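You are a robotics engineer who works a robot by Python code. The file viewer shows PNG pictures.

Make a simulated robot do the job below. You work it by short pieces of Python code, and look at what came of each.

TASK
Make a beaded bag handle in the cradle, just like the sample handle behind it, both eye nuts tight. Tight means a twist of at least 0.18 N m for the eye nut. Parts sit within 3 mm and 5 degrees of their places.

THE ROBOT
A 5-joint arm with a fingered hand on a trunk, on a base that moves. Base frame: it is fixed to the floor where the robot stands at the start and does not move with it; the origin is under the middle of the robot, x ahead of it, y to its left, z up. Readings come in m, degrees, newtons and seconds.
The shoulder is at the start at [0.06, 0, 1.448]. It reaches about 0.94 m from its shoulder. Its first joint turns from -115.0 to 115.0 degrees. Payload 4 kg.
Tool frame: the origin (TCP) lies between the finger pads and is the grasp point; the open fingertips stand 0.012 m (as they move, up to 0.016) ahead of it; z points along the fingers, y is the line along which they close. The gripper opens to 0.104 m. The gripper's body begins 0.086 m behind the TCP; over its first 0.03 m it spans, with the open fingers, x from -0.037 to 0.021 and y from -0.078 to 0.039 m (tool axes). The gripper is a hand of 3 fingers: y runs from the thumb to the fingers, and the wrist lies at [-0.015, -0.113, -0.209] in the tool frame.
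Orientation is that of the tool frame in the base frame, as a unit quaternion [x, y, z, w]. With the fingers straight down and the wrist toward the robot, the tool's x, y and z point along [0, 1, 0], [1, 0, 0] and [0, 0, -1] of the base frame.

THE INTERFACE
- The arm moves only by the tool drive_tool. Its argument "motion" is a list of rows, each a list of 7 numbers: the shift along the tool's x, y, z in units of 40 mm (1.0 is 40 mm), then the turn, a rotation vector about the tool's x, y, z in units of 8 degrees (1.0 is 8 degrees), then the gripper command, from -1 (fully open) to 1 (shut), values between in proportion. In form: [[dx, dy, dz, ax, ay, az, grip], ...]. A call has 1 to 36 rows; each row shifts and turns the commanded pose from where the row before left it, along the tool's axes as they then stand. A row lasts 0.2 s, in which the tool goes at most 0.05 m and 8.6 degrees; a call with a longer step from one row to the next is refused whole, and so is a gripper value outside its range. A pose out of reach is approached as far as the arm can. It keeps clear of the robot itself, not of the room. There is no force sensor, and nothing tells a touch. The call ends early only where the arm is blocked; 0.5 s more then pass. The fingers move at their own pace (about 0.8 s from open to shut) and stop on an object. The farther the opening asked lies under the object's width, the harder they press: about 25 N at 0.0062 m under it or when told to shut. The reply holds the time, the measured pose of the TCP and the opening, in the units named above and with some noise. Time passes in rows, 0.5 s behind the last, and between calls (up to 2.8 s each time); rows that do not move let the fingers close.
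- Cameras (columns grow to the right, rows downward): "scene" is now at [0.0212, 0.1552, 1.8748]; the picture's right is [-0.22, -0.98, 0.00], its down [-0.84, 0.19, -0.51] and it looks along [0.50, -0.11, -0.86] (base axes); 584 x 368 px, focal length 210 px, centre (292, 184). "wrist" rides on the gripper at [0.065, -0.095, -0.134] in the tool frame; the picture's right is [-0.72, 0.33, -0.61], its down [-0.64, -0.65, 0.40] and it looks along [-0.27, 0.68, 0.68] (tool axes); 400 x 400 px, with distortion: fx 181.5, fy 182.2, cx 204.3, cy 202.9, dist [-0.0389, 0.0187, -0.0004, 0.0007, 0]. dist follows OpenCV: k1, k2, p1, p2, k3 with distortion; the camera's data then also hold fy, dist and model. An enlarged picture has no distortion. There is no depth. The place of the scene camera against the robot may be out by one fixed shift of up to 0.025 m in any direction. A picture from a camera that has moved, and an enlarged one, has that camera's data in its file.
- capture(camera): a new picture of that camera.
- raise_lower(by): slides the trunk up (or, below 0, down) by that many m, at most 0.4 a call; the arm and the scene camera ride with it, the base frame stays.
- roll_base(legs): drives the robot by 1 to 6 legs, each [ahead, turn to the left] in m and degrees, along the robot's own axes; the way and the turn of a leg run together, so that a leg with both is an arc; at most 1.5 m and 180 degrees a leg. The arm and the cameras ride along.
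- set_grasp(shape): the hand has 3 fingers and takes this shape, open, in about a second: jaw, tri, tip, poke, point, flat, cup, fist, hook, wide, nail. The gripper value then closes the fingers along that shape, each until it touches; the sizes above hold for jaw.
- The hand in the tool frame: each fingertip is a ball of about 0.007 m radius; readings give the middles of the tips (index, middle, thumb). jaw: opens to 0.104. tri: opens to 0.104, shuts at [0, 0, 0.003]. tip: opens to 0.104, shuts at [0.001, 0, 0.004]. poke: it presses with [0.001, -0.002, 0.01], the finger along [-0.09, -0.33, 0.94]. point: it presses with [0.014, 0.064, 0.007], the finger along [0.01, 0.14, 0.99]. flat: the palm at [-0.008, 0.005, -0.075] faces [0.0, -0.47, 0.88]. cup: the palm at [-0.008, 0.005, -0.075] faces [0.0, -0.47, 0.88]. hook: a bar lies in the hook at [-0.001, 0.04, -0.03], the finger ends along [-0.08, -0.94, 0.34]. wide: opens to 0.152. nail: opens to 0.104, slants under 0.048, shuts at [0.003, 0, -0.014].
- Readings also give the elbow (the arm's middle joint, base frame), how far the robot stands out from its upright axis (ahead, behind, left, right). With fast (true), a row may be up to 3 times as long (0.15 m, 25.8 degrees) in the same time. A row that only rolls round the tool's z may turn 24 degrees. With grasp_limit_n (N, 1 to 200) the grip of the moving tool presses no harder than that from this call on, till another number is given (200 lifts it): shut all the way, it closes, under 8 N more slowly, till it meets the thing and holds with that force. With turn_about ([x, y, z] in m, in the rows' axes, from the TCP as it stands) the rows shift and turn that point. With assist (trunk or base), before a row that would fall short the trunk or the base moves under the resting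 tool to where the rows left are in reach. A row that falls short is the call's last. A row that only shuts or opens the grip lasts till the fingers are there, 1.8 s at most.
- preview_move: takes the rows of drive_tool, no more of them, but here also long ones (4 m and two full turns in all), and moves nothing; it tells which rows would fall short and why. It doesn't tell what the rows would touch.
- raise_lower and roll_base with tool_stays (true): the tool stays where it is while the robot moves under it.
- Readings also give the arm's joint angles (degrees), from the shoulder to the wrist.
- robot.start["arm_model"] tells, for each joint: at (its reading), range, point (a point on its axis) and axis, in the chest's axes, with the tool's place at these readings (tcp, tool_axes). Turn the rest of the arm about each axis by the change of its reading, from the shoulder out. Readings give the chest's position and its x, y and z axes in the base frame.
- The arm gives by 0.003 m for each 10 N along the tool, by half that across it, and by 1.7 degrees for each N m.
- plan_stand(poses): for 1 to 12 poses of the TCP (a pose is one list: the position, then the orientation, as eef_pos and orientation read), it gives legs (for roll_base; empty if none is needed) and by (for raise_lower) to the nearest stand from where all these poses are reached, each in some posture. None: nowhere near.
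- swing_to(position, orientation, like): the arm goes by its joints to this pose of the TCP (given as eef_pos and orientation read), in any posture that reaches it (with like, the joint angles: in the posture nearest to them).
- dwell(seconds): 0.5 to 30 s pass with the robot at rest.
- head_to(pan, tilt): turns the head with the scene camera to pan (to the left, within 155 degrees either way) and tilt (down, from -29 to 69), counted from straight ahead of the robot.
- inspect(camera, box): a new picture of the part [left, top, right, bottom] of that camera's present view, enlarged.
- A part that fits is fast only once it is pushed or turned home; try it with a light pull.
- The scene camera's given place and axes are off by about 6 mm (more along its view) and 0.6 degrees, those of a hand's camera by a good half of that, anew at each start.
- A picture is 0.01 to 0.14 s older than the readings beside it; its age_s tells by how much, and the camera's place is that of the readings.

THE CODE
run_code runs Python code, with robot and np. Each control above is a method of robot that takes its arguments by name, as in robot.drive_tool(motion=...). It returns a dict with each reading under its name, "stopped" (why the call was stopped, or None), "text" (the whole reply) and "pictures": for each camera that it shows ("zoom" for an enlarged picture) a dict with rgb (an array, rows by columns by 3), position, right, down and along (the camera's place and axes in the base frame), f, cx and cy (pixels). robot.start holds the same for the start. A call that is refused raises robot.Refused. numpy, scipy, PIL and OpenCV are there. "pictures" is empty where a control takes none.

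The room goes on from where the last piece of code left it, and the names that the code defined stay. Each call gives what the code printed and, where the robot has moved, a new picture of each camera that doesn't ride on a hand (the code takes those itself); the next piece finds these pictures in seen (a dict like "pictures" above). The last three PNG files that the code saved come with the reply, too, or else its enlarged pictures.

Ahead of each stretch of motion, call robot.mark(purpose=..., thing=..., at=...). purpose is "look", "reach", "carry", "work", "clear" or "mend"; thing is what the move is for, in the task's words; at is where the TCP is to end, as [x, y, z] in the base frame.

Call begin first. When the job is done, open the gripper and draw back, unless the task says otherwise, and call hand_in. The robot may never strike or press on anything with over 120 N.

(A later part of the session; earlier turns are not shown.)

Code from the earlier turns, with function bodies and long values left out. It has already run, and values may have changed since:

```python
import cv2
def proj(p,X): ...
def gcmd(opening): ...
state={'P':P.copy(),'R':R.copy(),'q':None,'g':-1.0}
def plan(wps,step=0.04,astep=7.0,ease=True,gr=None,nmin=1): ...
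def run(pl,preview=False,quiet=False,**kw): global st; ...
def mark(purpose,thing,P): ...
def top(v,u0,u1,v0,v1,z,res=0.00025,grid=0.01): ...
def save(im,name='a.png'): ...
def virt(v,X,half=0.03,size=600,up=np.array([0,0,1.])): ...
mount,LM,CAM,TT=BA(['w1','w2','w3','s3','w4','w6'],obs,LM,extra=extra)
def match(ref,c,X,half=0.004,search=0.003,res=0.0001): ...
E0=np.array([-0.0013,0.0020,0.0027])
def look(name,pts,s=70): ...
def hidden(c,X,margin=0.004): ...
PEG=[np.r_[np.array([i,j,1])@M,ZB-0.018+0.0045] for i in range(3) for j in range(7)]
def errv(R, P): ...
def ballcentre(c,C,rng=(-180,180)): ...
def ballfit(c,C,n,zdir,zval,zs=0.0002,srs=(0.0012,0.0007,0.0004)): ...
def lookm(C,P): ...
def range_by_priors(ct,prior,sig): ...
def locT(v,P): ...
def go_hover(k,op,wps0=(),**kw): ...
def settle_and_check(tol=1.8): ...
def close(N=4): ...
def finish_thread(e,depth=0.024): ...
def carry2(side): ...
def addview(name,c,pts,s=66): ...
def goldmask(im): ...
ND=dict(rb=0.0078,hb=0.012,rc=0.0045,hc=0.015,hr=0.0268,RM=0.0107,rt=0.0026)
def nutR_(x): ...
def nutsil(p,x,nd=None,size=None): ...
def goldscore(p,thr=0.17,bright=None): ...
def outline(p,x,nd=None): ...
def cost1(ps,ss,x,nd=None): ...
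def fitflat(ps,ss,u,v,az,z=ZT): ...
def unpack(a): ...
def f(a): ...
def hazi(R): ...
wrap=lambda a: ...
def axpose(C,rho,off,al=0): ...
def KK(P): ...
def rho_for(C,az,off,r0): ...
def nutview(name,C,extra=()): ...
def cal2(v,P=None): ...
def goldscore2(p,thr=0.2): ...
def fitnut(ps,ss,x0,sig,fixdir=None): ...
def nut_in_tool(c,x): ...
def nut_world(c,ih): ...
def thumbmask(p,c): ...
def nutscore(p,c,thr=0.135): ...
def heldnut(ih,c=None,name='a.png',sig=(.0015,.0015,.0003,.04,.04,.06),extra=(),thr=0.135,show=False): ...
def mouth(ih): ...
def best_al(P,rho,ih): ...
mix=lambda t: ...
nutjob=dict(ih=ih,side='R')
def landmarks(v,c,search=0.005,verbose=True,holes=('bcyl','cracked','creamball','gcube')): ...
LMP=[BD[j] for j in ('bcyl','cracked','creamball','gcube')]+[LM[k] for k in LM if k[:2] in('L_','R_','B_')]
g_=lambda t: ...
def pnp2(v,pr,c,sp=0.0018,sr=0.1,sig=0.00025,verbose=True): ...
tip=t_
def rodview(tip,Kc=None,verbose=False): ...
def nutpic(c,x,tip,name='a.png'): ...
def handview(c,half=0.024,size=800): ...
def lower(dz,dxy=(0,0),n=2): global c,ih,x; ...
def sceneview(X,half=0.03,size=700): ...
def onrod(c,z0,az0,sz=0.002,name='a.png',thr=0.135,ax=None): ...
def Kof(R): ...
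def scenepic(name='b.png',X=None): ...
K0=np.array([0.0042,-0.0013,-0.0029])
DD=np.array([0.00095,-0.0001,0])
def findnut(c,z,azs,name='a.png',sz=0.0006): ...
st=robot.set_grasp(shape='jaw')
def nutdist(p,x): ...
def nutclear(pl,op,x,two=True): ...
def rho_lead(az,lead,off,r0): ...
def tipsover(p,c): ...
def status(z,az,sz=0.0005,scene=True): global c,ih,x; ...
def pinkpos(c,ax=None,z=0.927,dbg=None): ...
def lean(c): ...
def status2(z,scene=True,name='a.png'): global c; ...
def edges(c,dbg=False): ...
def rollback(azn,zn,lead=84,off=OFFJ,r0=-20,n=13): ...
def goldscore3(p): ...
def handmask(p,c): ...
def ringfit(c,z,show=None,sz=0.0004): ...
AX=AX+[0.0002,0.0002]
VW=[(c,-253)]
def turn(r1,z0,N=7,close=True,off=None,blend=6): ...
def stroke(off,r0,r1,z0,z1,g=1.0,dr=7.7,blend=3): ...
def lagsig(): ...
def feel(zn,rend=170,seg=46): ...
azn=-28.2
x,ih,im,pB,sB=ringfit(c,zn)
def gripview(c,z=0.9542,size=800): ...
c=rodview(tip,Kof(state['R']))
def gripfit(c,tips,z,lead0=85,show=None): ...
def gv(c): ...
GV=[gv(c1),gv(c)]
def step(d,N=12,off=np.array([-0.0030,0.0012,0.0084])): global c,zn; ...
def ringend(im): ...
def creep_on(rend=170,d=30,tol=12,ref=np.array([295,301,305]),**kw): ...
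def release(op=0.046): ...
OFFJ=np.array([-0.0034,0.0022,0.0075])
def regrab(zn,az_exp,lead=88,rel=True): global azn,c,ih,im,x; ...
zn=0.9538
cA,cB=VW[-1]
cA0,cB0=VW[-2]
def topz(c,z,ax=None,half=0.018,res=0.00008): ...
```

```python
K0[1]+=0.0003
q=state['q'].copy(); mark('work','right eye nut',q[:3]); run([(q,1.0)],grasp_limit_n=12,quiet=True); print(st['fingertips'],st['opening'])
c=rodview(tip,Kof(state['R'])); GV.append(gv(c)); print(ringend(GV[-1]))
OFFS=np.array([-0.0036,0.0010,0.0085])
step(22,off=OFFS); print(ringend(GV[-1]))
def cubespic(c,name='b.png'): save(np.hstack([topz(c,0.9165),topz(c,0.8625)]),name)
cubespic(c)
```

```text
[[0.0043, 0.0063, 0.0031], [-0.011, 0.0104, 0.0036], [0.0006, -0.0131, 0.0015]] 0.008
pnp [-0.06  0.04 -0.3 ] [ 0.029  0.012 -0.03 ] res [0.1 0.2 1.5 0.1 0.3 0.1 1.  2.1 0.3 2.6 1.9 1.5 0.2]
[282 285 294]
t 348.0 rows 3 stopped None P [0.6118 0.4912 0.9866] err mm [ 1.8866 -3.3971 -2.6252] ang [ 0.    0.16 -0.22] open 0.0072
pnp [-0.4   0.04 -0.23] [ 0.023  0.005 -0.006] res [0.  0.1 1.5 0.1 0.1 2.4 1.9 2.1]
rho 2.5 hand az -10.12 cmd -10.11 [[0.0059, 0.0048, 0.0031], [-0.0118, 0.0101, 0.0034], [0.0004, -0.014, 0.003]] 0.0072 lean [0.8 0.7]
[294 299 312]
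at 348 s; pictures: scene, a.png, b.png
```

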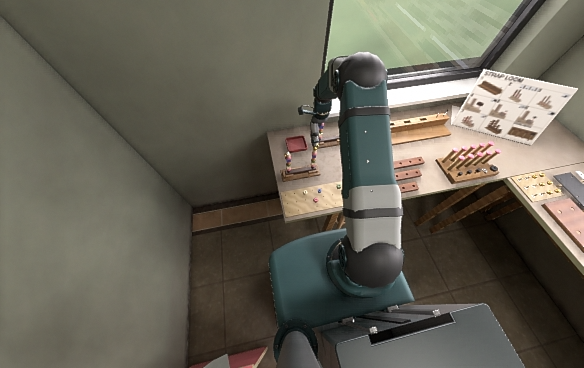

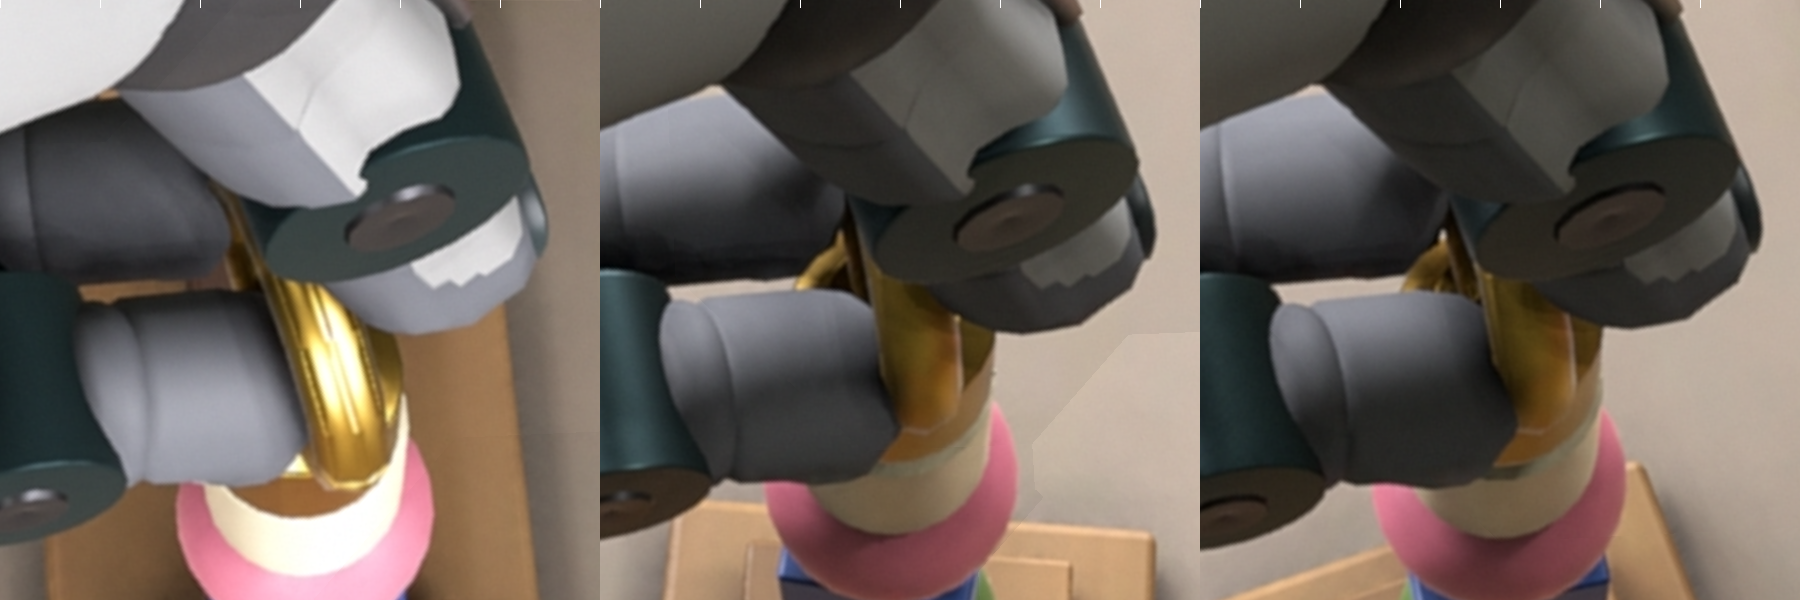

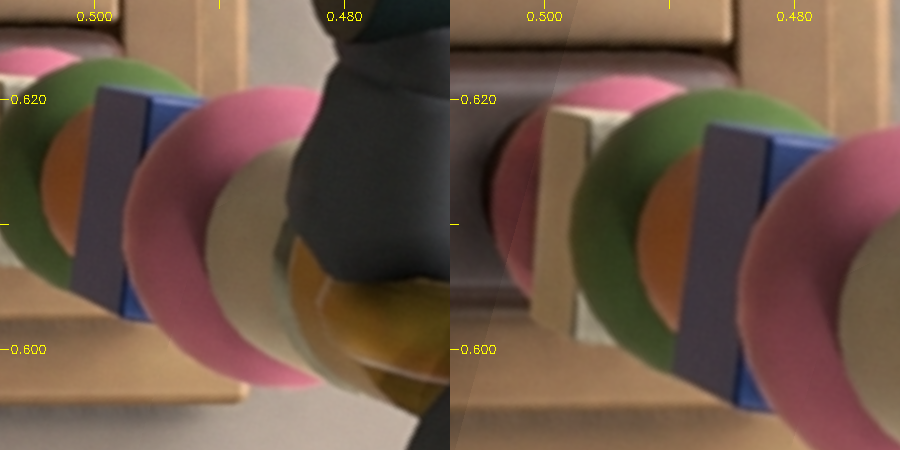

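```python
creep_on(rend=76,d=25,ref=ringend(GV[-1]),off=OFFS); cubespic(c)
```

```text
t 349.3 rows 4 stopped None P [0.6116 0.4909 0.989 ] err mm [ 1.0829 -1.3463 -0.1899] ang [ 0.11  0.12 -0.17] open 0.0067
pnp [ 0.18  0.04 -0.02] [ 0.007 -0.007 -0.   ] res [0.1 0.1 1.4 0.4 0.8 1.2 2.5 1.7]
rho 27.0 hand az -36.18 cmd -36.22 [[0.0059, 0.0055, 0.0037], [-0.0105, 0.0112, 0.0041], [-0.0004, -0.0131, 0.0028]] 0.0067 lean [2.4 1.1]
ring edge [292 297 307]
t 350.5 rows 4 stopped None P [0.6101 0.4876 0.9878] err mm [ 0.32   -2.7456 -1.3354] ang [ 0.04  0.11 -0.3 ] open 0.0069
pnp [ 0.57 -0.07  0.39] [0.006 0.02  0.049] res [0.2 1.5 1.  0.2 0.8 1.1 0.6]
rho 51.5 hand az -61.86 cmd -61.73 [[0.0061, 0.0043, 0.0035], [-0.0105, 0.0112, 0.0041], [-0.0004, -0.0131, 0.0028]] 0.0069 lean [ 3.9 -1.9]
ring edge [293 294 308]
t 351.6 rows 4 stopped None P [0.6099 0.4868 0.9873] err mm [ 1.6036 -2.7469 -1.781 ] ang [ 0.02 -0.   -0.14] open 0.0068
pnp [-0.18  0.28 -0.2 ] [ 0.008  0.019 -0.061] res [1.6 0.2 1.  0.6 1.2 0.2 0.2]
rho 76.0 hand az -86.27 cmd -86.44 [[0.0061, 0.0043, 0.0035], [-0.0107, 0.0113, 0.0038], [-0.0004, -0.0131, 0.0028]] 0.0068 lean [ 3.5 -0.5]
ring edge [293 299 309]
at 352 s; pictures: scene, a.png, b.png
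```

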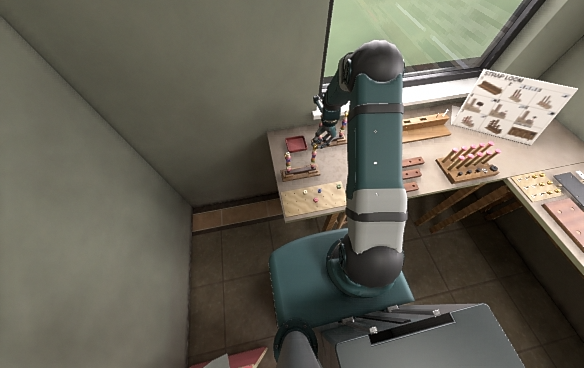

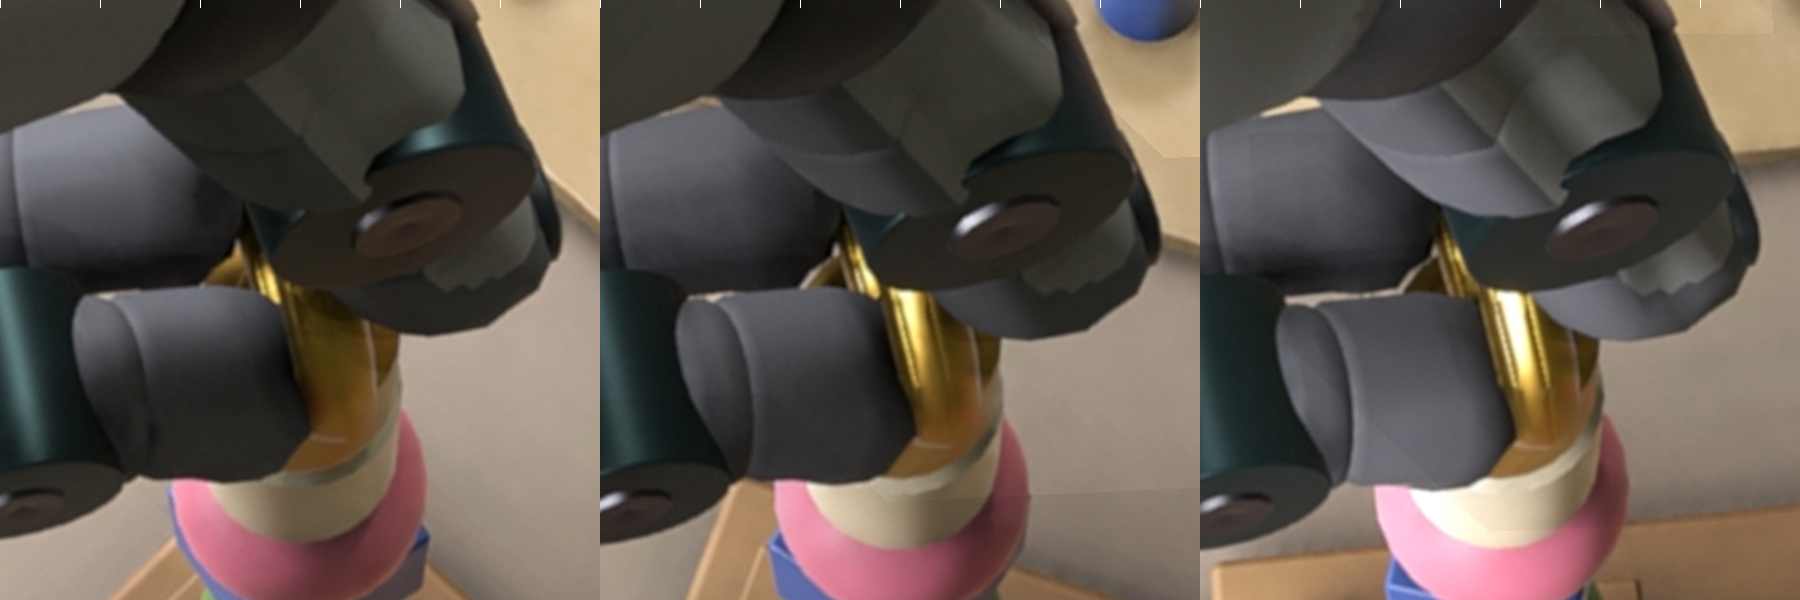

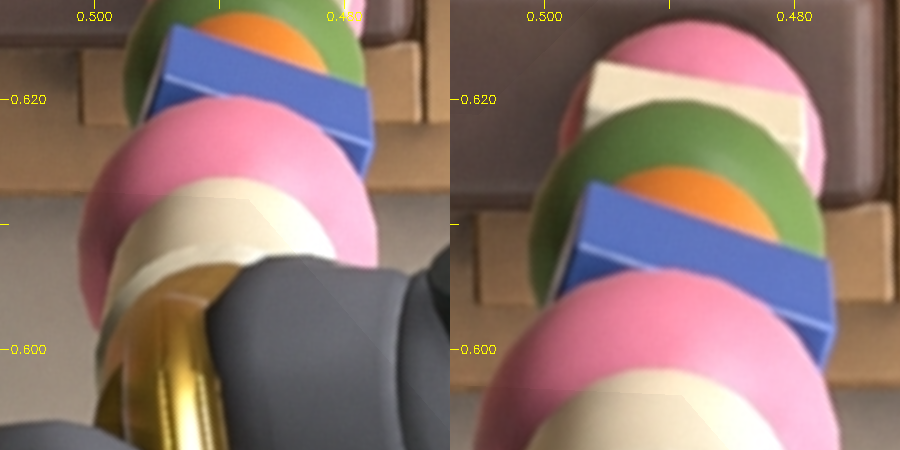

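```python
creep_on(rend=170,d=24,ref=ringend(GV[-1]),off=np.array([-0.0028,0.0010,0.0085])); cubespic(c)
```

```text
t 352.8 rows 4 stopped None P [0.6076 0.487  0.9874] err mm [ 1.8925 -2.191  -1.6288] ang [0.06 0.02 0.2 ] open 0.0068
pnp [-0.34  0.06 -0.3 ] [-0.007  0.009  0.023] res [2.8 0.4 0.8 1.1 0.5 1.2 0.2 0.1]
rho 99.5 hand az -109.27 cmd -109.42 [[0.0061, 0.0043, 0.0035], [-0.0106, 0.0097, 0.0029], [-0.0004, -0.0131, 0.0028]] 0.0068 lean [ 2.3 -0.6]
ring edge [295 302 312]
t 354.0 rows 4 stopped None P [0.606  0.4867 0.9895] err mm [ 2.1503 -2.7872  0.5234] ang [ 0.07 -0.08  0.2 ] open 0.0068
pnp [-0.03  0.27 -0.34] [-0.031  0.008 -0.068] res [0.1 0.6 0.9 0.6 0.7 0.3 1.2 0.1 0.2]
rho 123.0 hand az -131.6 cmd -131.75 [[0.0061, 0.0043, 0.0035], [-0.0106, 0.0097, 0.0029], [-0.0004, -0.0131, 0.0028]] 0.0068 lean [ 2.6 -0.1]
ring edge [294 302 312]
t 355.2 rows 4 stopped None P [0.6037 0.4879 0.9881] err mm [ 1.2549 -2.4887 -0.8243] ang [0.03 0.28 0.07] open 0.0075
pnp [-0.06  0.22  0.41] [ 0.01   0.05  -0.032] res [0.4 0.3 0.3 1.1 0.1 0.2]
rho 146.5 hand az -153.73 cmd -153.61 [[0.0056, 0.0067, 0.0035], [-0.011, 0.0117, 0.0032], [0.0015, -0.0118, 0.0025]] 0.0075 lean [ 2.1 -0.1]
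ring edge [284 291 299]
t 356.5 rows 4 stopped None P [0.6044 0.4884 0.988 ] err mm [ 2.7069 -3.4091 -0.8721] ang [ 0.02  0.28 -0.01] open 0.0075
pnp [-0.09  0.26  0.41] [ 0.022  0.048 -0.027] res [0.1 0.2 2.5 0.1 0.1 1.3 0.1 0.3 0.2]
rho 170.0 hand az -175.31 cmd -175.28 [[0.0056, 0.0067, 0.0035], [-0.011, 0.0117, 0.0032], [0.0015, -0.0118, 0.0025]] 0.0075 lean [ 0.9 -1.5]
ring edge [286 292 300]
at 356 s; pictures: scene, a.png, b.png
```

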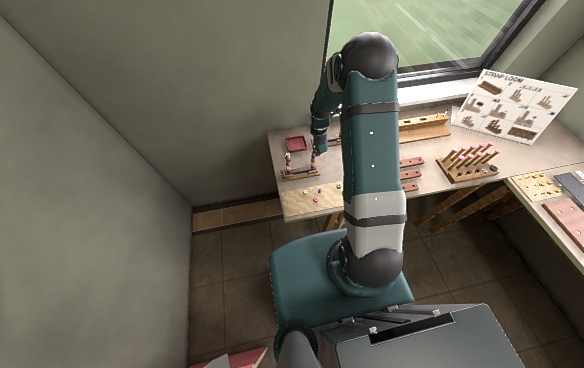

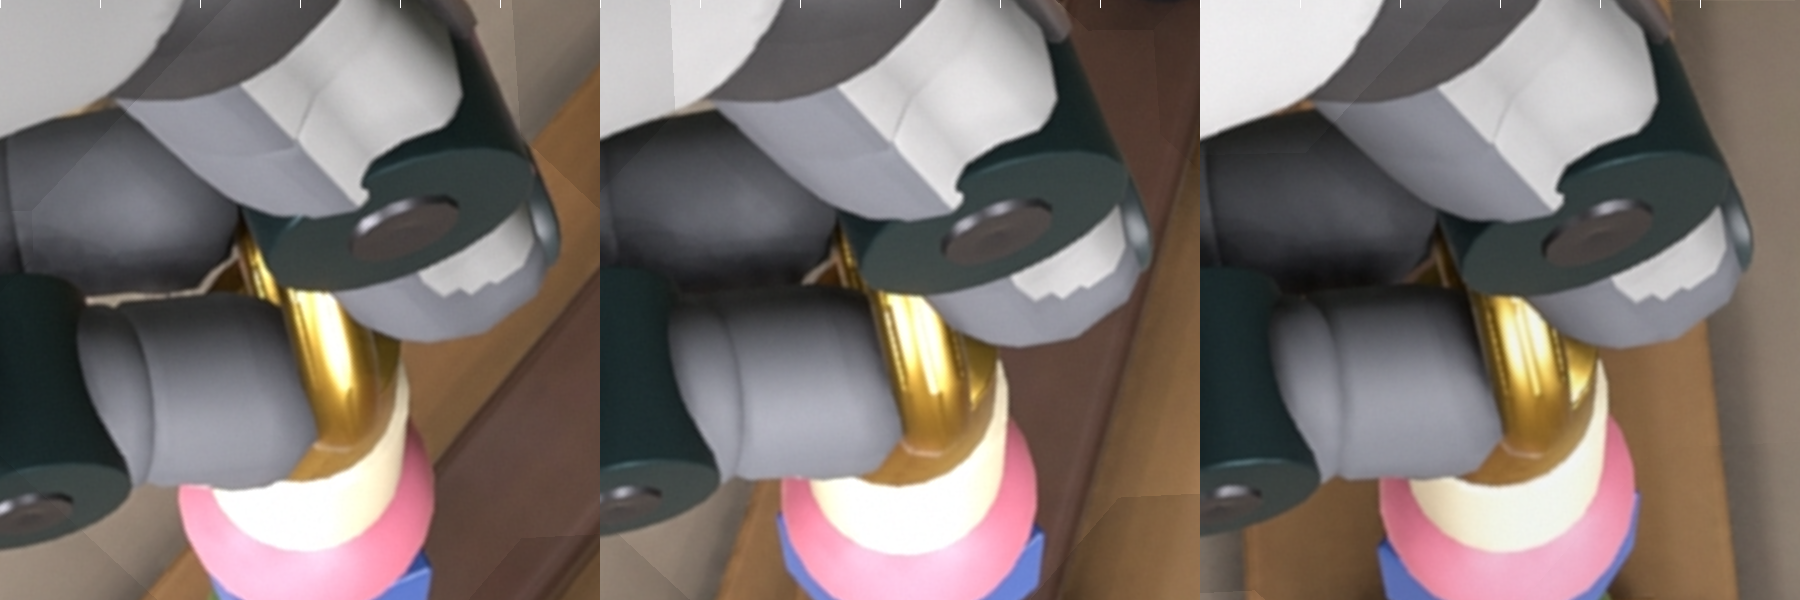

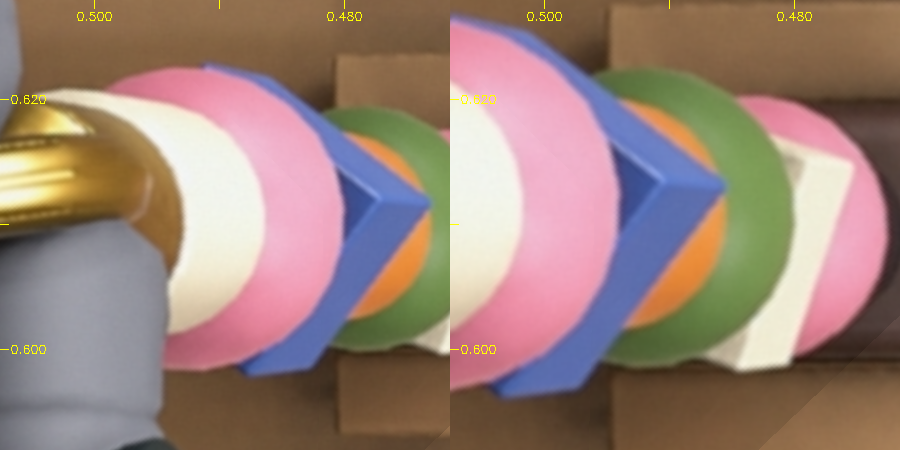

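```python
OFFJ=np.array([-0.0036,0.0022,0.0075]); zn=0.9534; regrab(zn,-80)
```

```text
pnp [0.28 0.2  0.13] [-0.006  0.032  0.001] res [0.1 0.2 2.9 0.1 0.  0.5 0.5 0.4 0.1 0.3 0.3]
nut [ 0.11  0.15 -0.84] az -79.5 lead 84.2 q 0.54 ring in tool [-3.   3.7 10.8]
t 361.5 rows 14 stopped None P [0.6098 0.4936 0.9874] err mm [ 1.6654 -2.7454 -1.4168] ang [-0.    0.16  0.33] open 0.0324
pnp [ 0.28 -0.2  -0.36] [ 0.019 -0.009 -0.059] res [0.1 0.2 1.5 0.2 0.3 0.1 1.1 0.3 2.7 1.9 1.7 2.7 0.2]
nut [ 0.41 -0.44 -0.8 ] az -80.2 lead 89.2 q 0.52 ring in tool [-3.   2.1  7.7]
edges 19.7 19.6 mean 19.65 nut edge z 0.9527 cream edge z 0.9331
at 362 s; pictures: scene, a.png
```

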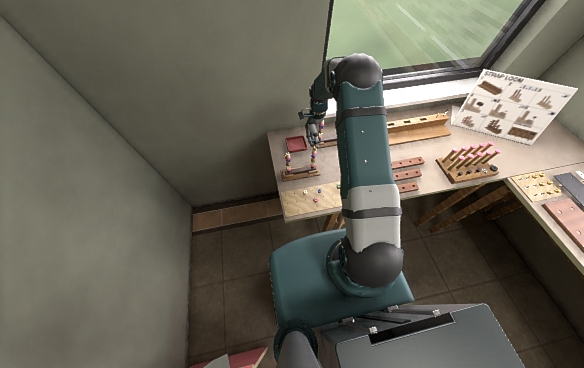

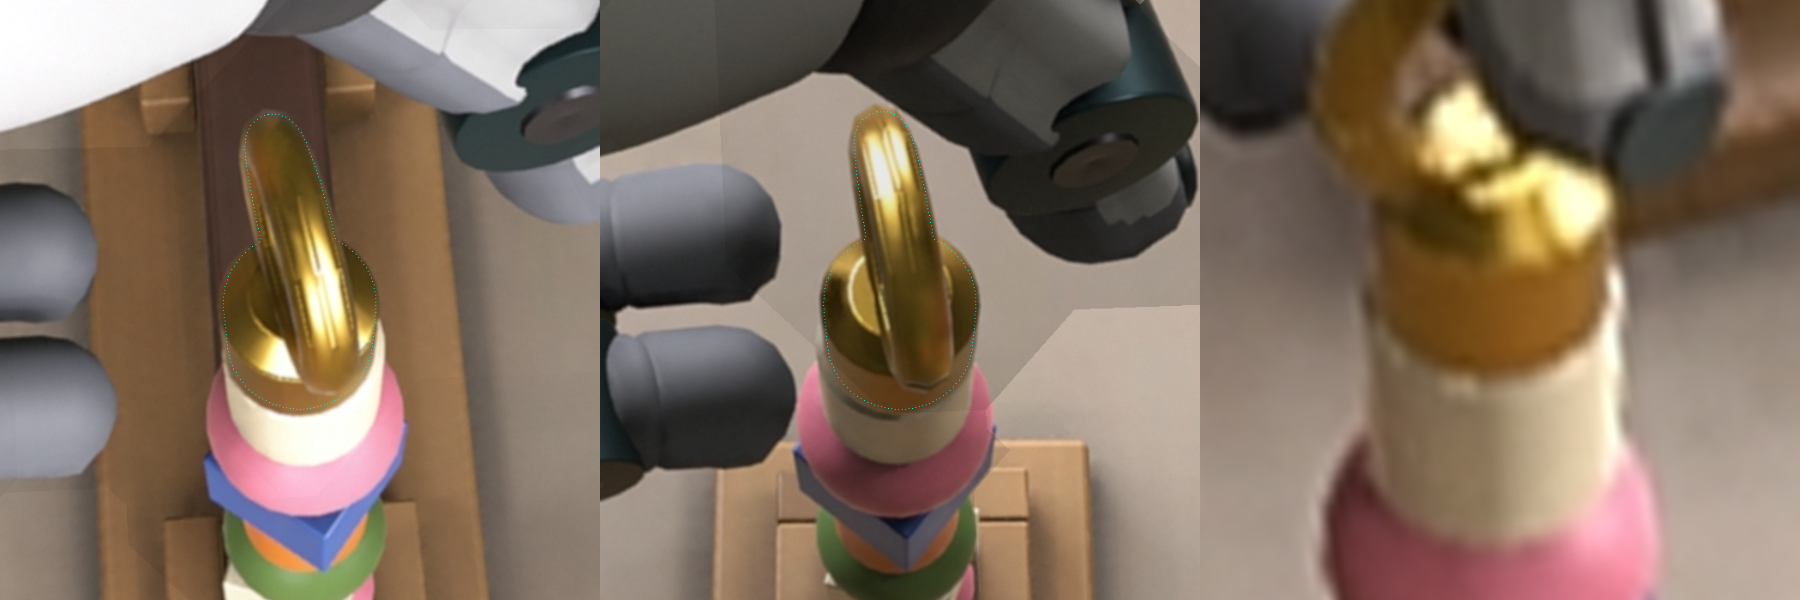

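```python
q=state['q'].copy(); mark('work','right eye nut',q[:3]); run([(q,1.0)],grasp_limit_n=12,quiet=True); print(st['fingertips'],st['opening'])
c=rodview(tip,Kof(state['R'])); GV.append(gv(c)); print(ringend(GV[-1]))
OFFS=np.array([-0.0028,0.0010,0.0085])
creep_on(rend=170,d=31,ref=np.array([295,301,311]),off=OFFS); cubespic(c)
```

```text
[[0.006, 0.0084, 0.003], [-0.0111, 0.0107, 0.0021], [0.0004, -0.0119, 0.0036]] 0.0091
pnp [ 0.29 -0.22 -0.3 ] [ 0.016 -0.005 -0.079] res [0.1 0.2 1.5 0.1 0.3 0.1 1.  0.3 2.6 1.9 1.6 2.8 0.2]
[274 277 279]
t 364.6 rows 4 stopped None P [0.613  0.4888 0.9868] err mm [ 2.8466 -3.6979 -2.0248] ang [ 0.   -0.22 -0.04] open 0.0075
pnp [ 0.41  0.16 -0.06] [ 0.01  -0.021 -0.03 ] res [0.1 0.1 1.5 0.1 0.1 0.4 1.6 0.6 2.2 1.6]
rho 16.0 hand az -24.44 cmd -24.65 [[0.0051, 0.0042, 0.0019], [-0.0109, 0.0107, 0.0043], [0.0004, -0.0119, 0.0036]] 0.0075 lean [4.9 1. ]
ring edge [289 290 308]
t 365.7 rows 4 stopped None P [0.6105 0.4882 0.9869] err mm [ 1.1575 -2.0402 -1.8564] ang [ 0.02 -0.08  0.09] open 0.0072
pnp [ 0.18 -0.4   0.01] [-0.021 -0.003 -0.059] res [0.1 0.  1.3 0.2 1.  1.3 0.7 1.4]
rho 46.8 hand az -56.97 cmd -56.97 [[0.005, 0.0049, 0.0021], [-0.0108, 0.0119, 0.0036], [0.0004, -0.0119, 0.0036]] 0.0072 lean [ 5.  -2.4]
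ring edge [291 292 300]
t 367.0 rows 4 stopped None P [0.6105 0.4874 0.9876] err mm [ 3.0664 -2.0355 -1.0879] ang [-0.03  0.03  0.26] open 0.0047
pnp [-0.03  0.29 -0.1 ] [ 0.014  0.017 -0.04 ] res [1.4 0.4 0.7 1.  0.7 0.9 0.2 0.3]
rho 77.6 hand az -87.72 cmd -88.06 [[0.0052, 0.0027, 0.0021], [-0.0112, 0.0068, 0.0029], [0.0005, -0.0059, 0.0008]] 0.0047 lean [11.7 -4.3]
ring edge [227 250 273]
shifted
at 367 s; pictures: scene, a.png, b.png
```

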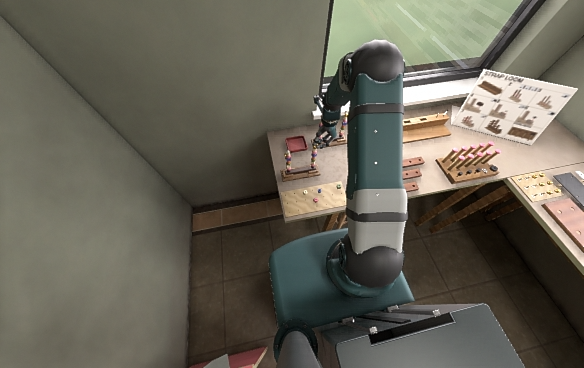

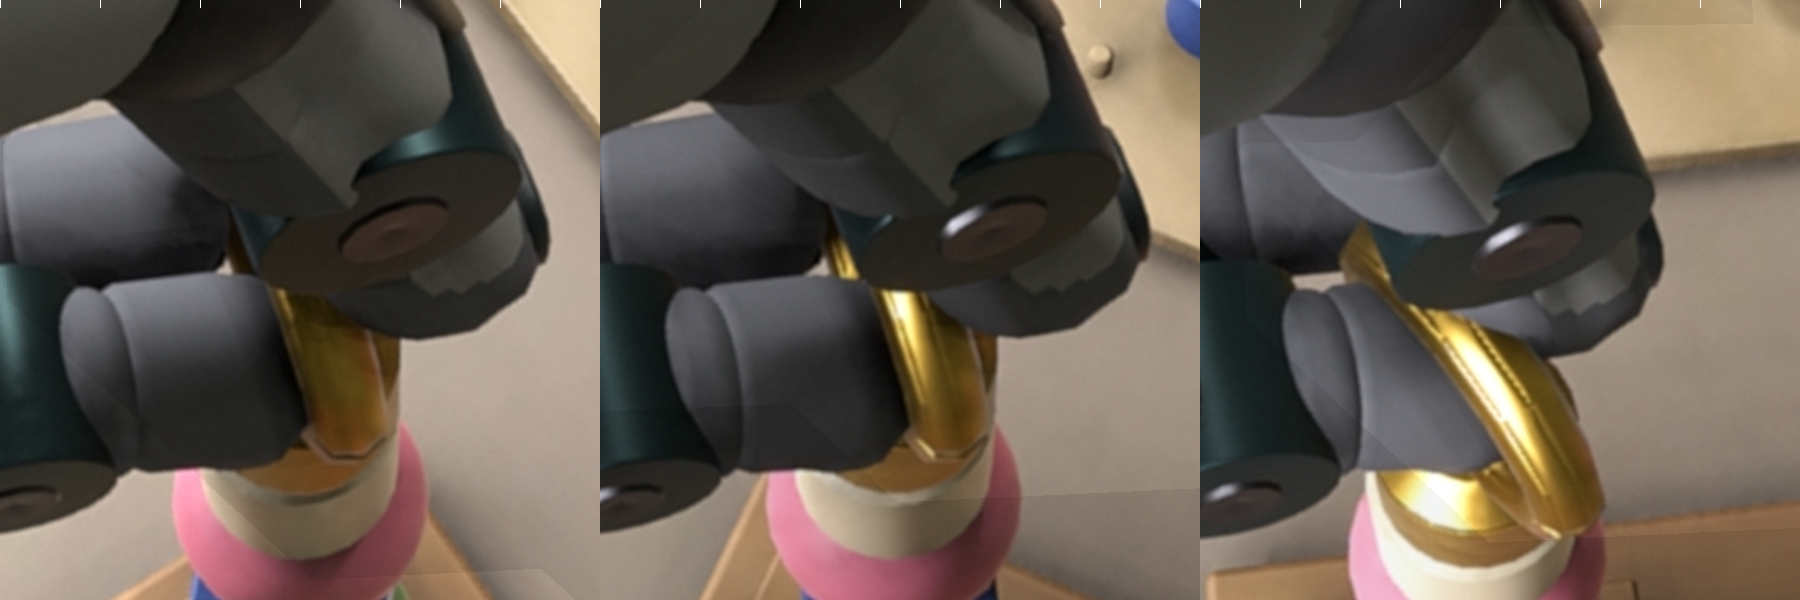

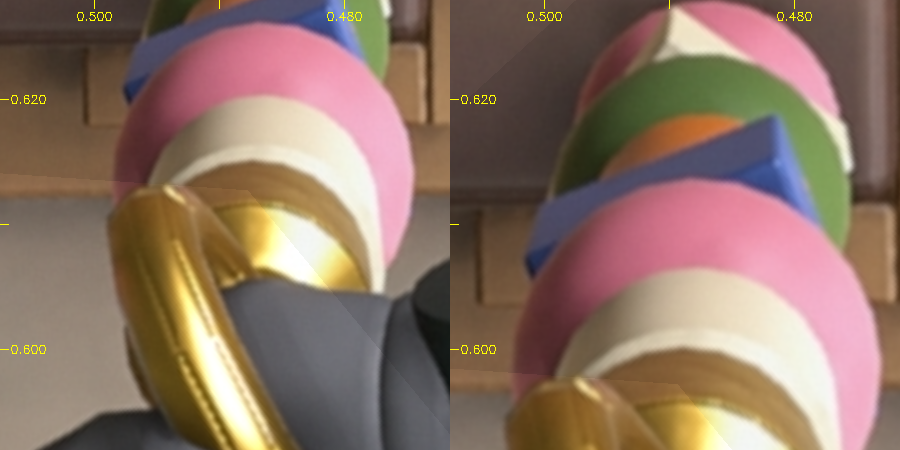

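```python
q=state['q'].copy(); d=np.array([-0.0075,0.0035,0,0,0]); pl=[(q+d*t,1.0) for t in (0.35,0.7,1.0)]
for op,dz in ((0.006,0.004),(0.014,0.0075),(0.024,0.0105),(0.036,0.012),(0.046,0.012)): pl.append((q+d+[0,0,dz,0,-dz*500],gcmd(op)))
mark('mend','right eye nut',pl[-1][0][:3]); run(pl); print(st['fingertips'])
c=rodview(tip,Kof(state['R'])); x,ih,imA,pA,sA=ringfit(c,0.9532); print(edges(c),'K err',((c['tool'][0]+c['tool'][1]@E0-state['P']-Kof(state['R']))*1000).round(1)); save(imA,'a.png'); ps2=scenepic()
```

```text
t 369.7 rows 8 stopped None P [0.6012 0.4904 1.    ] err mm [ 1.2507 -2.6001 -0.6879] ang [-0.11  0.14 -0.06] open 0.0511
[[0.0066, 0.0369, 0.004], [-0.0116, 0.0323, 0.0036], [-0.001, -0.0311, 0.0025]]
pnp [-0.17  0.11 -0.27] [-0.002  0.004 -0.038] res [0.1 1.1 0.5 1.  0.2 0.3]
nut [-0.24 -0.66 -1.02] az 29.5 lead 68.7 q 0.48 ring in tool [ 4.5 12.3 15.5]
(np.float64(0.931299999999999), np.float64(0.9530999999999966), np.float64(21.7999999999976)) K err [ 0.2 -0.6  0.2]
at 370 s; pictures: scene, a.png, b.png
```

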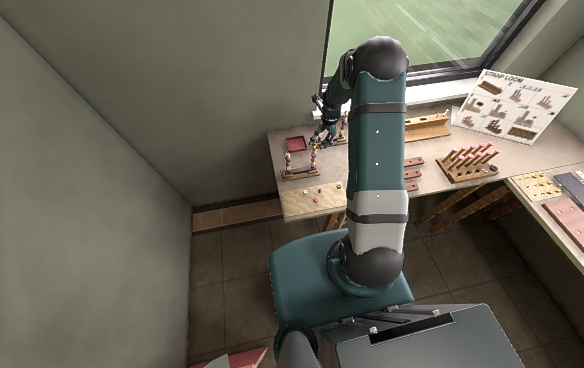

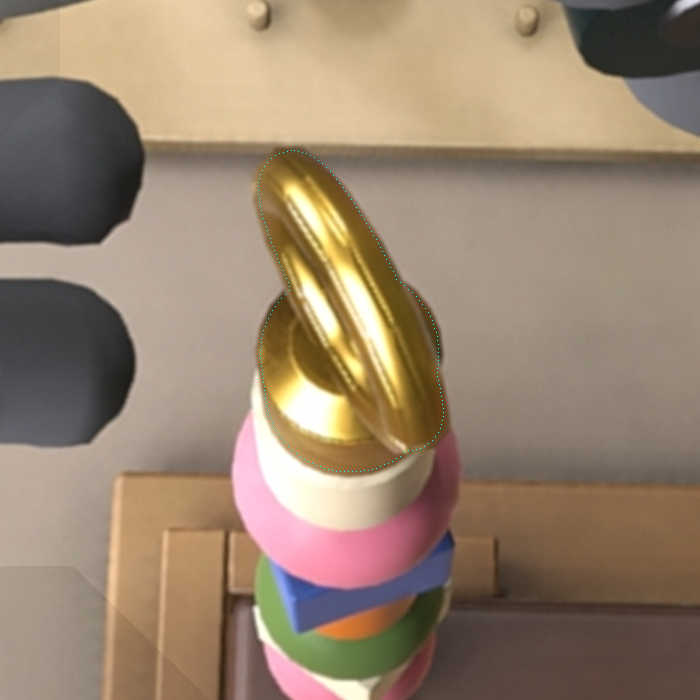

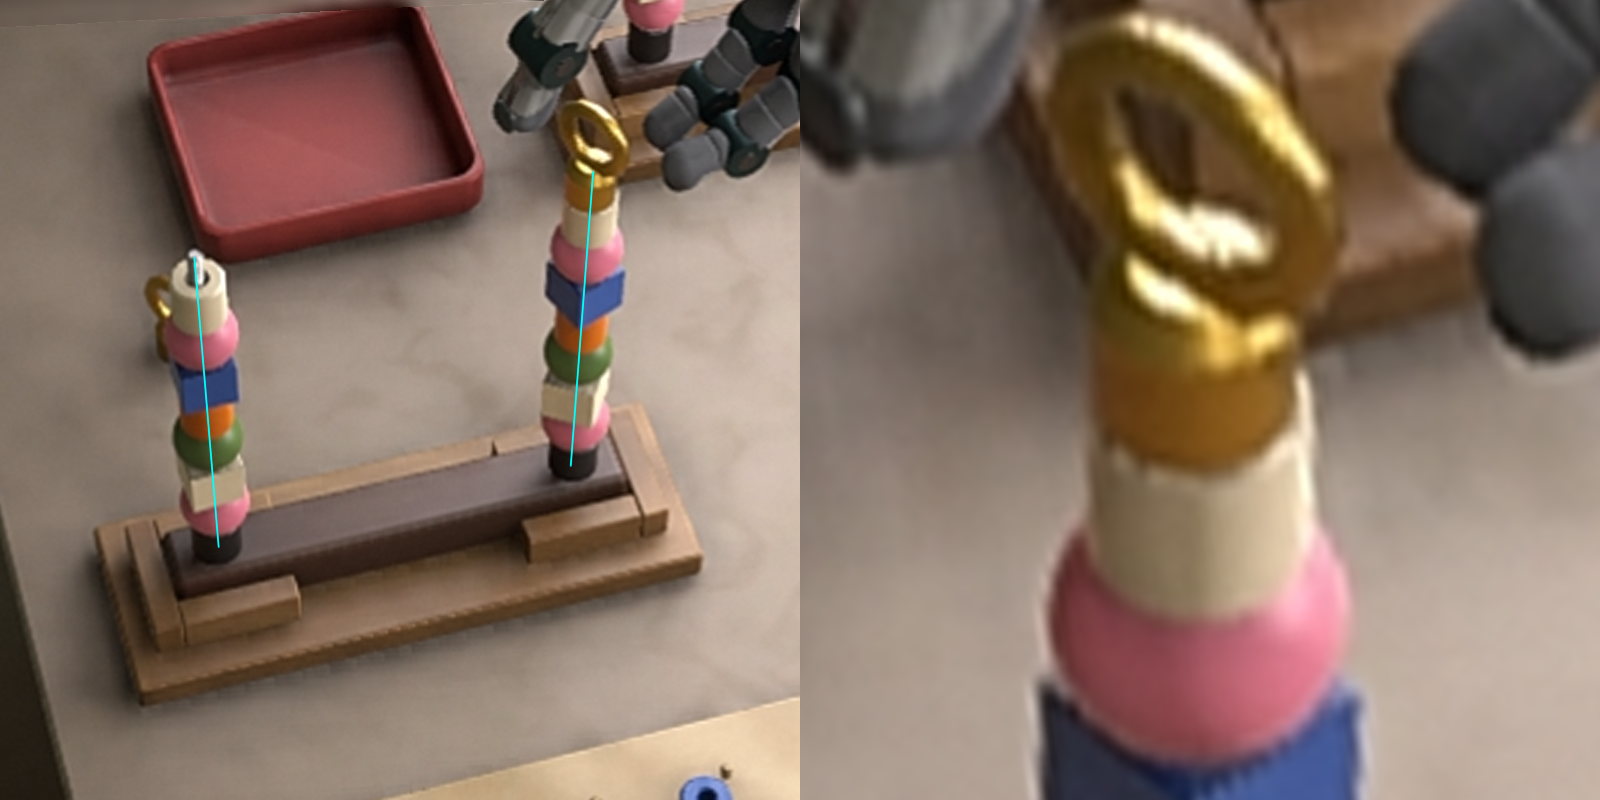

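```python
azn=29.5; zn=0.9531; OFFT=np.array([0.0001,0.0002,0.0042]); AX=AX+[0,-0.0003]
r1=rho_lead(azn,44,OFFT,95); q=state['q'].copy(); qu=axpose(np.r_[AX,zn+ND['hr']+0.03]-K0,r1,OFFT+DD,0); print(r1,q,qu)
g=gcmd(0.05); mark('reach','right eye nut',qu[:3]); run(plan([qu],step=0.02,astep=7.5,gr=g,ease=False))
st=robot.set_grasp(shape='tip'); state['g']=-1; print(st['fingertips'])
qg=axpose(np.r_[AX,zn+ND['hr']]-K0,r1,OFFT+DD,0); pl=plan([qg],step=0.012,gr=gcmd(0.040)); pl[-1]=(pl[-1][0],gcmd(0.03)); print(nutclear(pl,0.04,np.r_[AX,zn,0,0,np.radians(azn)],two=False))
mark('reach','right eye nut',qg[:3]); run(pl)
c=rodview(tip,Kof(state['R'])); x,ih,im,pB,sB=ringfit(c,zn); print(st['fingertips']); save(im,'a.png')
```

```text
96.62270291784444 [ 0.5999  0.493   1.0007  0.     71.6102] [ 0.604   0.491   1.0147  0.     96.6227]
t 371.1 rows 4 stopped None P [0.6062 0.4894 1.0138] err mm [ 2.2268 -1.6012 -0.8776] ang [-0.05  0.05 -0.08] open 0.0495
[[0.0, 0.0564, 0.0028], [-0.0095, -0.0037, -0.0445], [0.0, -0.0594, 0.0018]]
[7.7, 7.2, 7.4, 7.4]
t 373.3 rows 4 stopped None P [0.6052 0.4881 0.9832] err mm [ 1.2277 -2.8708 -1.4776] ang [-0.05  0.05 -0.08] open 0.0342
pnp [-0.11  0.08 -0.45] [-0.01  -0.01  -0.029] res [3.1 0.3 0.9 0.4 1.  0.1 0.2]
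nut [-0.27 -0.5  -1.13] az 29.9 lead 43.6 q 0.61 ring in tool [-0.4  0.1  4.2]
[[0.0001, 0.0206, 0.0041], [-0.009, -0.0034, -0.0464], [-0.0003, -0.024, 0.0033]]
at 373 s; pictures: scene, a.png
```

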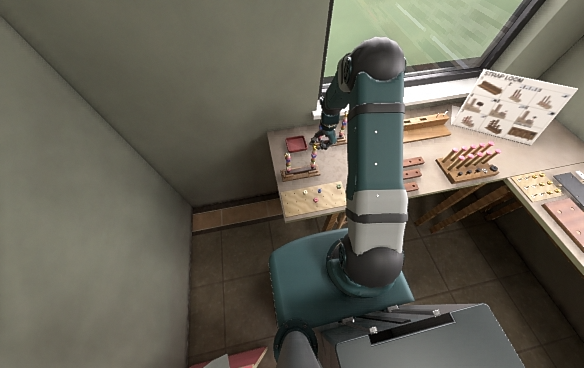

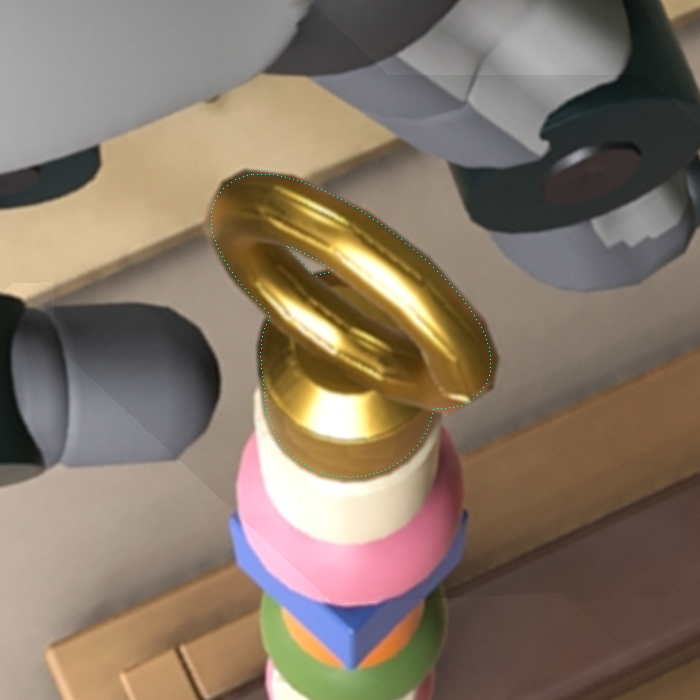

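```python
TW=[np.r_[X[:2],0.7827] for X in PEG]+[LM[k] for k in ('boardFL','boardFR','L_far_out','L_near_out','R_far_out','R_near_out','L_fw_n','R_fw_f','L_nw_n','R_near_seam')]
def twview():
    v=look('t',[tip+[0,0,0.015],tip-[0,0,0.012]]+LMP+TW); c0=cal2(v,P=state['P']+Kof(state['R'])+0.3*(v['meas'][0]-state['P']-[0.0015,-0.0025,-0.0015])); return pnp2(v,landmarks(v,c0,search=0.003,verbose=False),c0,sp=0.001,verbose=False)
def relyaw(ref,c):
    """hand yaw (deg) and shift of c, found against the view ref"""
    pr=[]
    for X in TW:
        ok=all((not hidden(w,X,0.008)) and any((lambda px:(px.min()>45 and px.max()<355))(proj(t,X)[0]) for t in w['tiles']) for w in (ref,c))
        if not ok: continue
        Y,sc=match(ref,c,X,half=0.007,search=0.003)
        if Y is not None and sc>0.75: pr.append((X,Y))
    w=pnp2(c,pr,c,sp=0.002,sr=0.5,sig=0.0001,verbose=False); return hazi(w['tool'][1]),len(pr),w
T0=twview(); a0=hazi(T0['tool'][1])-hazi(state['R']); print('free',round(a0,3))
q=state['q'].copy(); mark('work','right eye nut',q[:3]); run([(q,gcmd(0.011))],grasp_limit_n=15); print(st['fingertips'],st['opening'])
T1=twview(); y_,n_,c=relyaw(T0,T1); print('twist',round(y_-hazi(state['R'])-a0,3),n_)
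x,ih,im,pB,sB=ringfit(c,zn); save(im,'a.png')
```

```text
free 0.004
t 374.6 rows 1 stopped None P [0.6053 0.4879 0.9835] err mm [ 1.3277 -3.044  -1.1776] ang [-0.08  0.01  0.06] open 0.0191
[[0.0011, 0.0124, 0.0025], [-0.0084, -0.0043, -0.0507], [-0.0001, -0.0147, 0.0022]] 0.0191
twist 0.057 14
nut [ 3.26  0.24 -1.31] az 29.1 lead 44.5 q 0.49 ring in tool [ 2.6 -1.4  5.7]
at 375 s; pictures: scene, a.png
```

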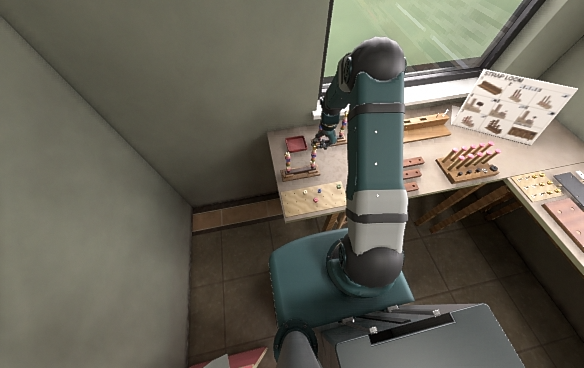

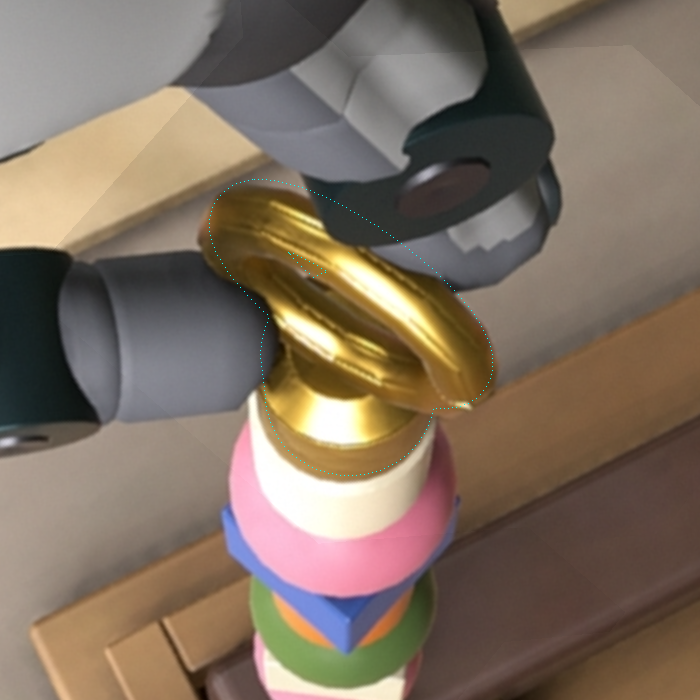

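```python
def twiststep(d,off,N=15,g=None,zz=None):
    global c,x,ih
    r0=state['q'][4]; pl=stroke(off,r0,r0+d,zn,zn,g=state['g'] if g is None else g,dr=4.1,blend=2)
    mark('work',('right' if nutjob['side']=='R' else 'left')+' eye nut',pl[-1][0][:3]); run(pl,grasp_limit_n=N); print(st['fingertips'],st['opening'])
    T=twview(); y_,n_,c=relyaw(T0,T); print('twist',round(y_-hazi(state['R'])-a0,3),n_,'by landmarks',round(hazi(T['tool'][1])-hazi(state['R'])-a0,3))
    x,ih,im,pB,sB=ringfit2(c,zn); save(im,'a.png'); return T
def ringfit2(c,z):
    x0=np.r_[AX+lean(c)*0.7,z,0,0,0]; p=virt(c,x0[:3]+[0,0,0.016],half=0.03,size=400); s=goldscore3(p); m=handmask(p,c); s[m]=np.maximum(s[m],0)
    cs=[(cost1([p],[s],np.r_[x0[:5],np.radians(a)]),a) for a in np.arange(-90,90,6)]; a=min(cs)[1]
    x,q_=fitnut([p],[s],np.r_[x0[:5],np.radians(a)],(.003,.003,.0003,.01,.01,.15)); ih=nut_in_tool(c,x)
    print('nut',((x[:3]-np.r_[AX,0.954])*1000).round(2),'az',round(np.degrees(x[5]),1),'lead',round((hazi(c['tool'][1])-np.degrees(x[5]))%180,1),'q',round(q_,2),'ring in tool',(ih['c']*1000).round(1))
    p2=virt(c,x[:3]+[0,0,0.012],half=0.03,size=700); p2['rgb']=outline(p2,x)
    return x,ih,p2['rgb'],p,s
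T2=twiststep(12,np.array([0.0026,-0.0012,0.0055]))
```

```text
t 375.8 rows 3 stopped None P [0.6033 0.4884 0.9841] err mm [ 3.0893 -3.1523 -0.7733] ang [-0.01  0.14  0.32] open 0.0106
[[0.0003, 0.0126, 0.0037], [-0.0088, -0.0043, -0.0484], [0.0003, -0.0131, 0.0032]] 0.0106
twist 0.188 10 by landmarks 0.227
nut [ 7.12  0.3  -1.03] az 29.9 lead 32.3 q 0.48 ring in tool [ 9.3 -3.8  7.1]
at 376 s; pictures: scene, a.png
```

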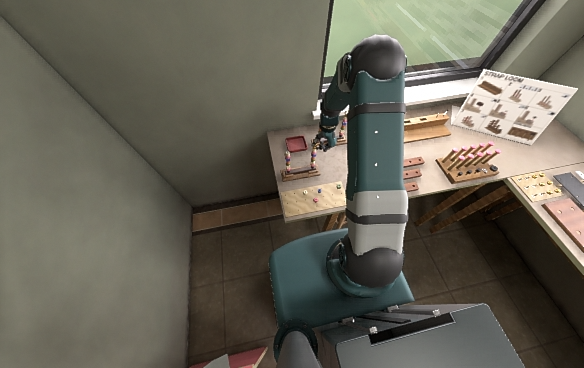

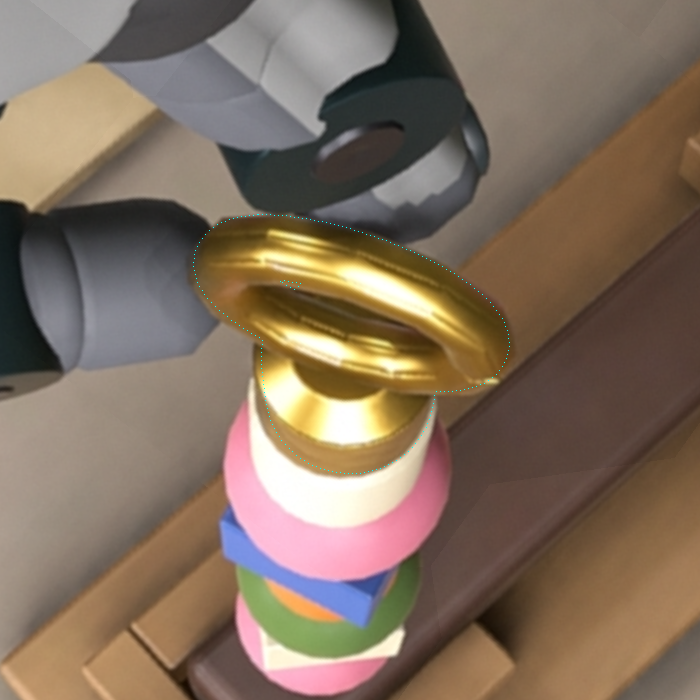

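```python
q=state['q'].copy(); xt=state['R'][:,0]; d=np.r_[-0.004*xt,0,0]
pl=[(q+d*0.5,state['g']),(q+d,gcmd(0.024)),(q+d+[0,0,0.003,0,0],gcmd(0.042)),(q+d*0.3+[0,0,0.005,0,0],gcmd(0.05))]
mark('mend','handle in the cradle',pl[-1][0][:3]); run(pl); print(st['fingertips'])
c=rodview(tip,Kof(state['R'])); x,ih,imA,pA,sA=ringfit(c,0.9531); save(imA,'a.png'); ps2=scenepic()
```

```text
t 377.2 rows 4 stopped None P [0.6008 0.4887 0.9881] err mm [ 1.6668 -3.4166 -1.7733] ang [0.1  0.21 0.42] open 0.0478
[[-0.0003, 0.032, 0.0049], [-0.0086, -0.0033, -0.0462], [-0.0002, -0.0326, 0.0038]]
pnp [-0.05  0.1  -0.14] [-0.028  0.029 -0.048] res [3.8 0.2 0.2 1.2 2.5 0.3 1.6 0.3 0.3]
nut [-1.09 -0.11 -1.08] az 30.1 lead 32.2 q 0.57 ring in tool [2.8 2.3 9.4]
at 377 s; pictures: scene, a.png, b.png
```

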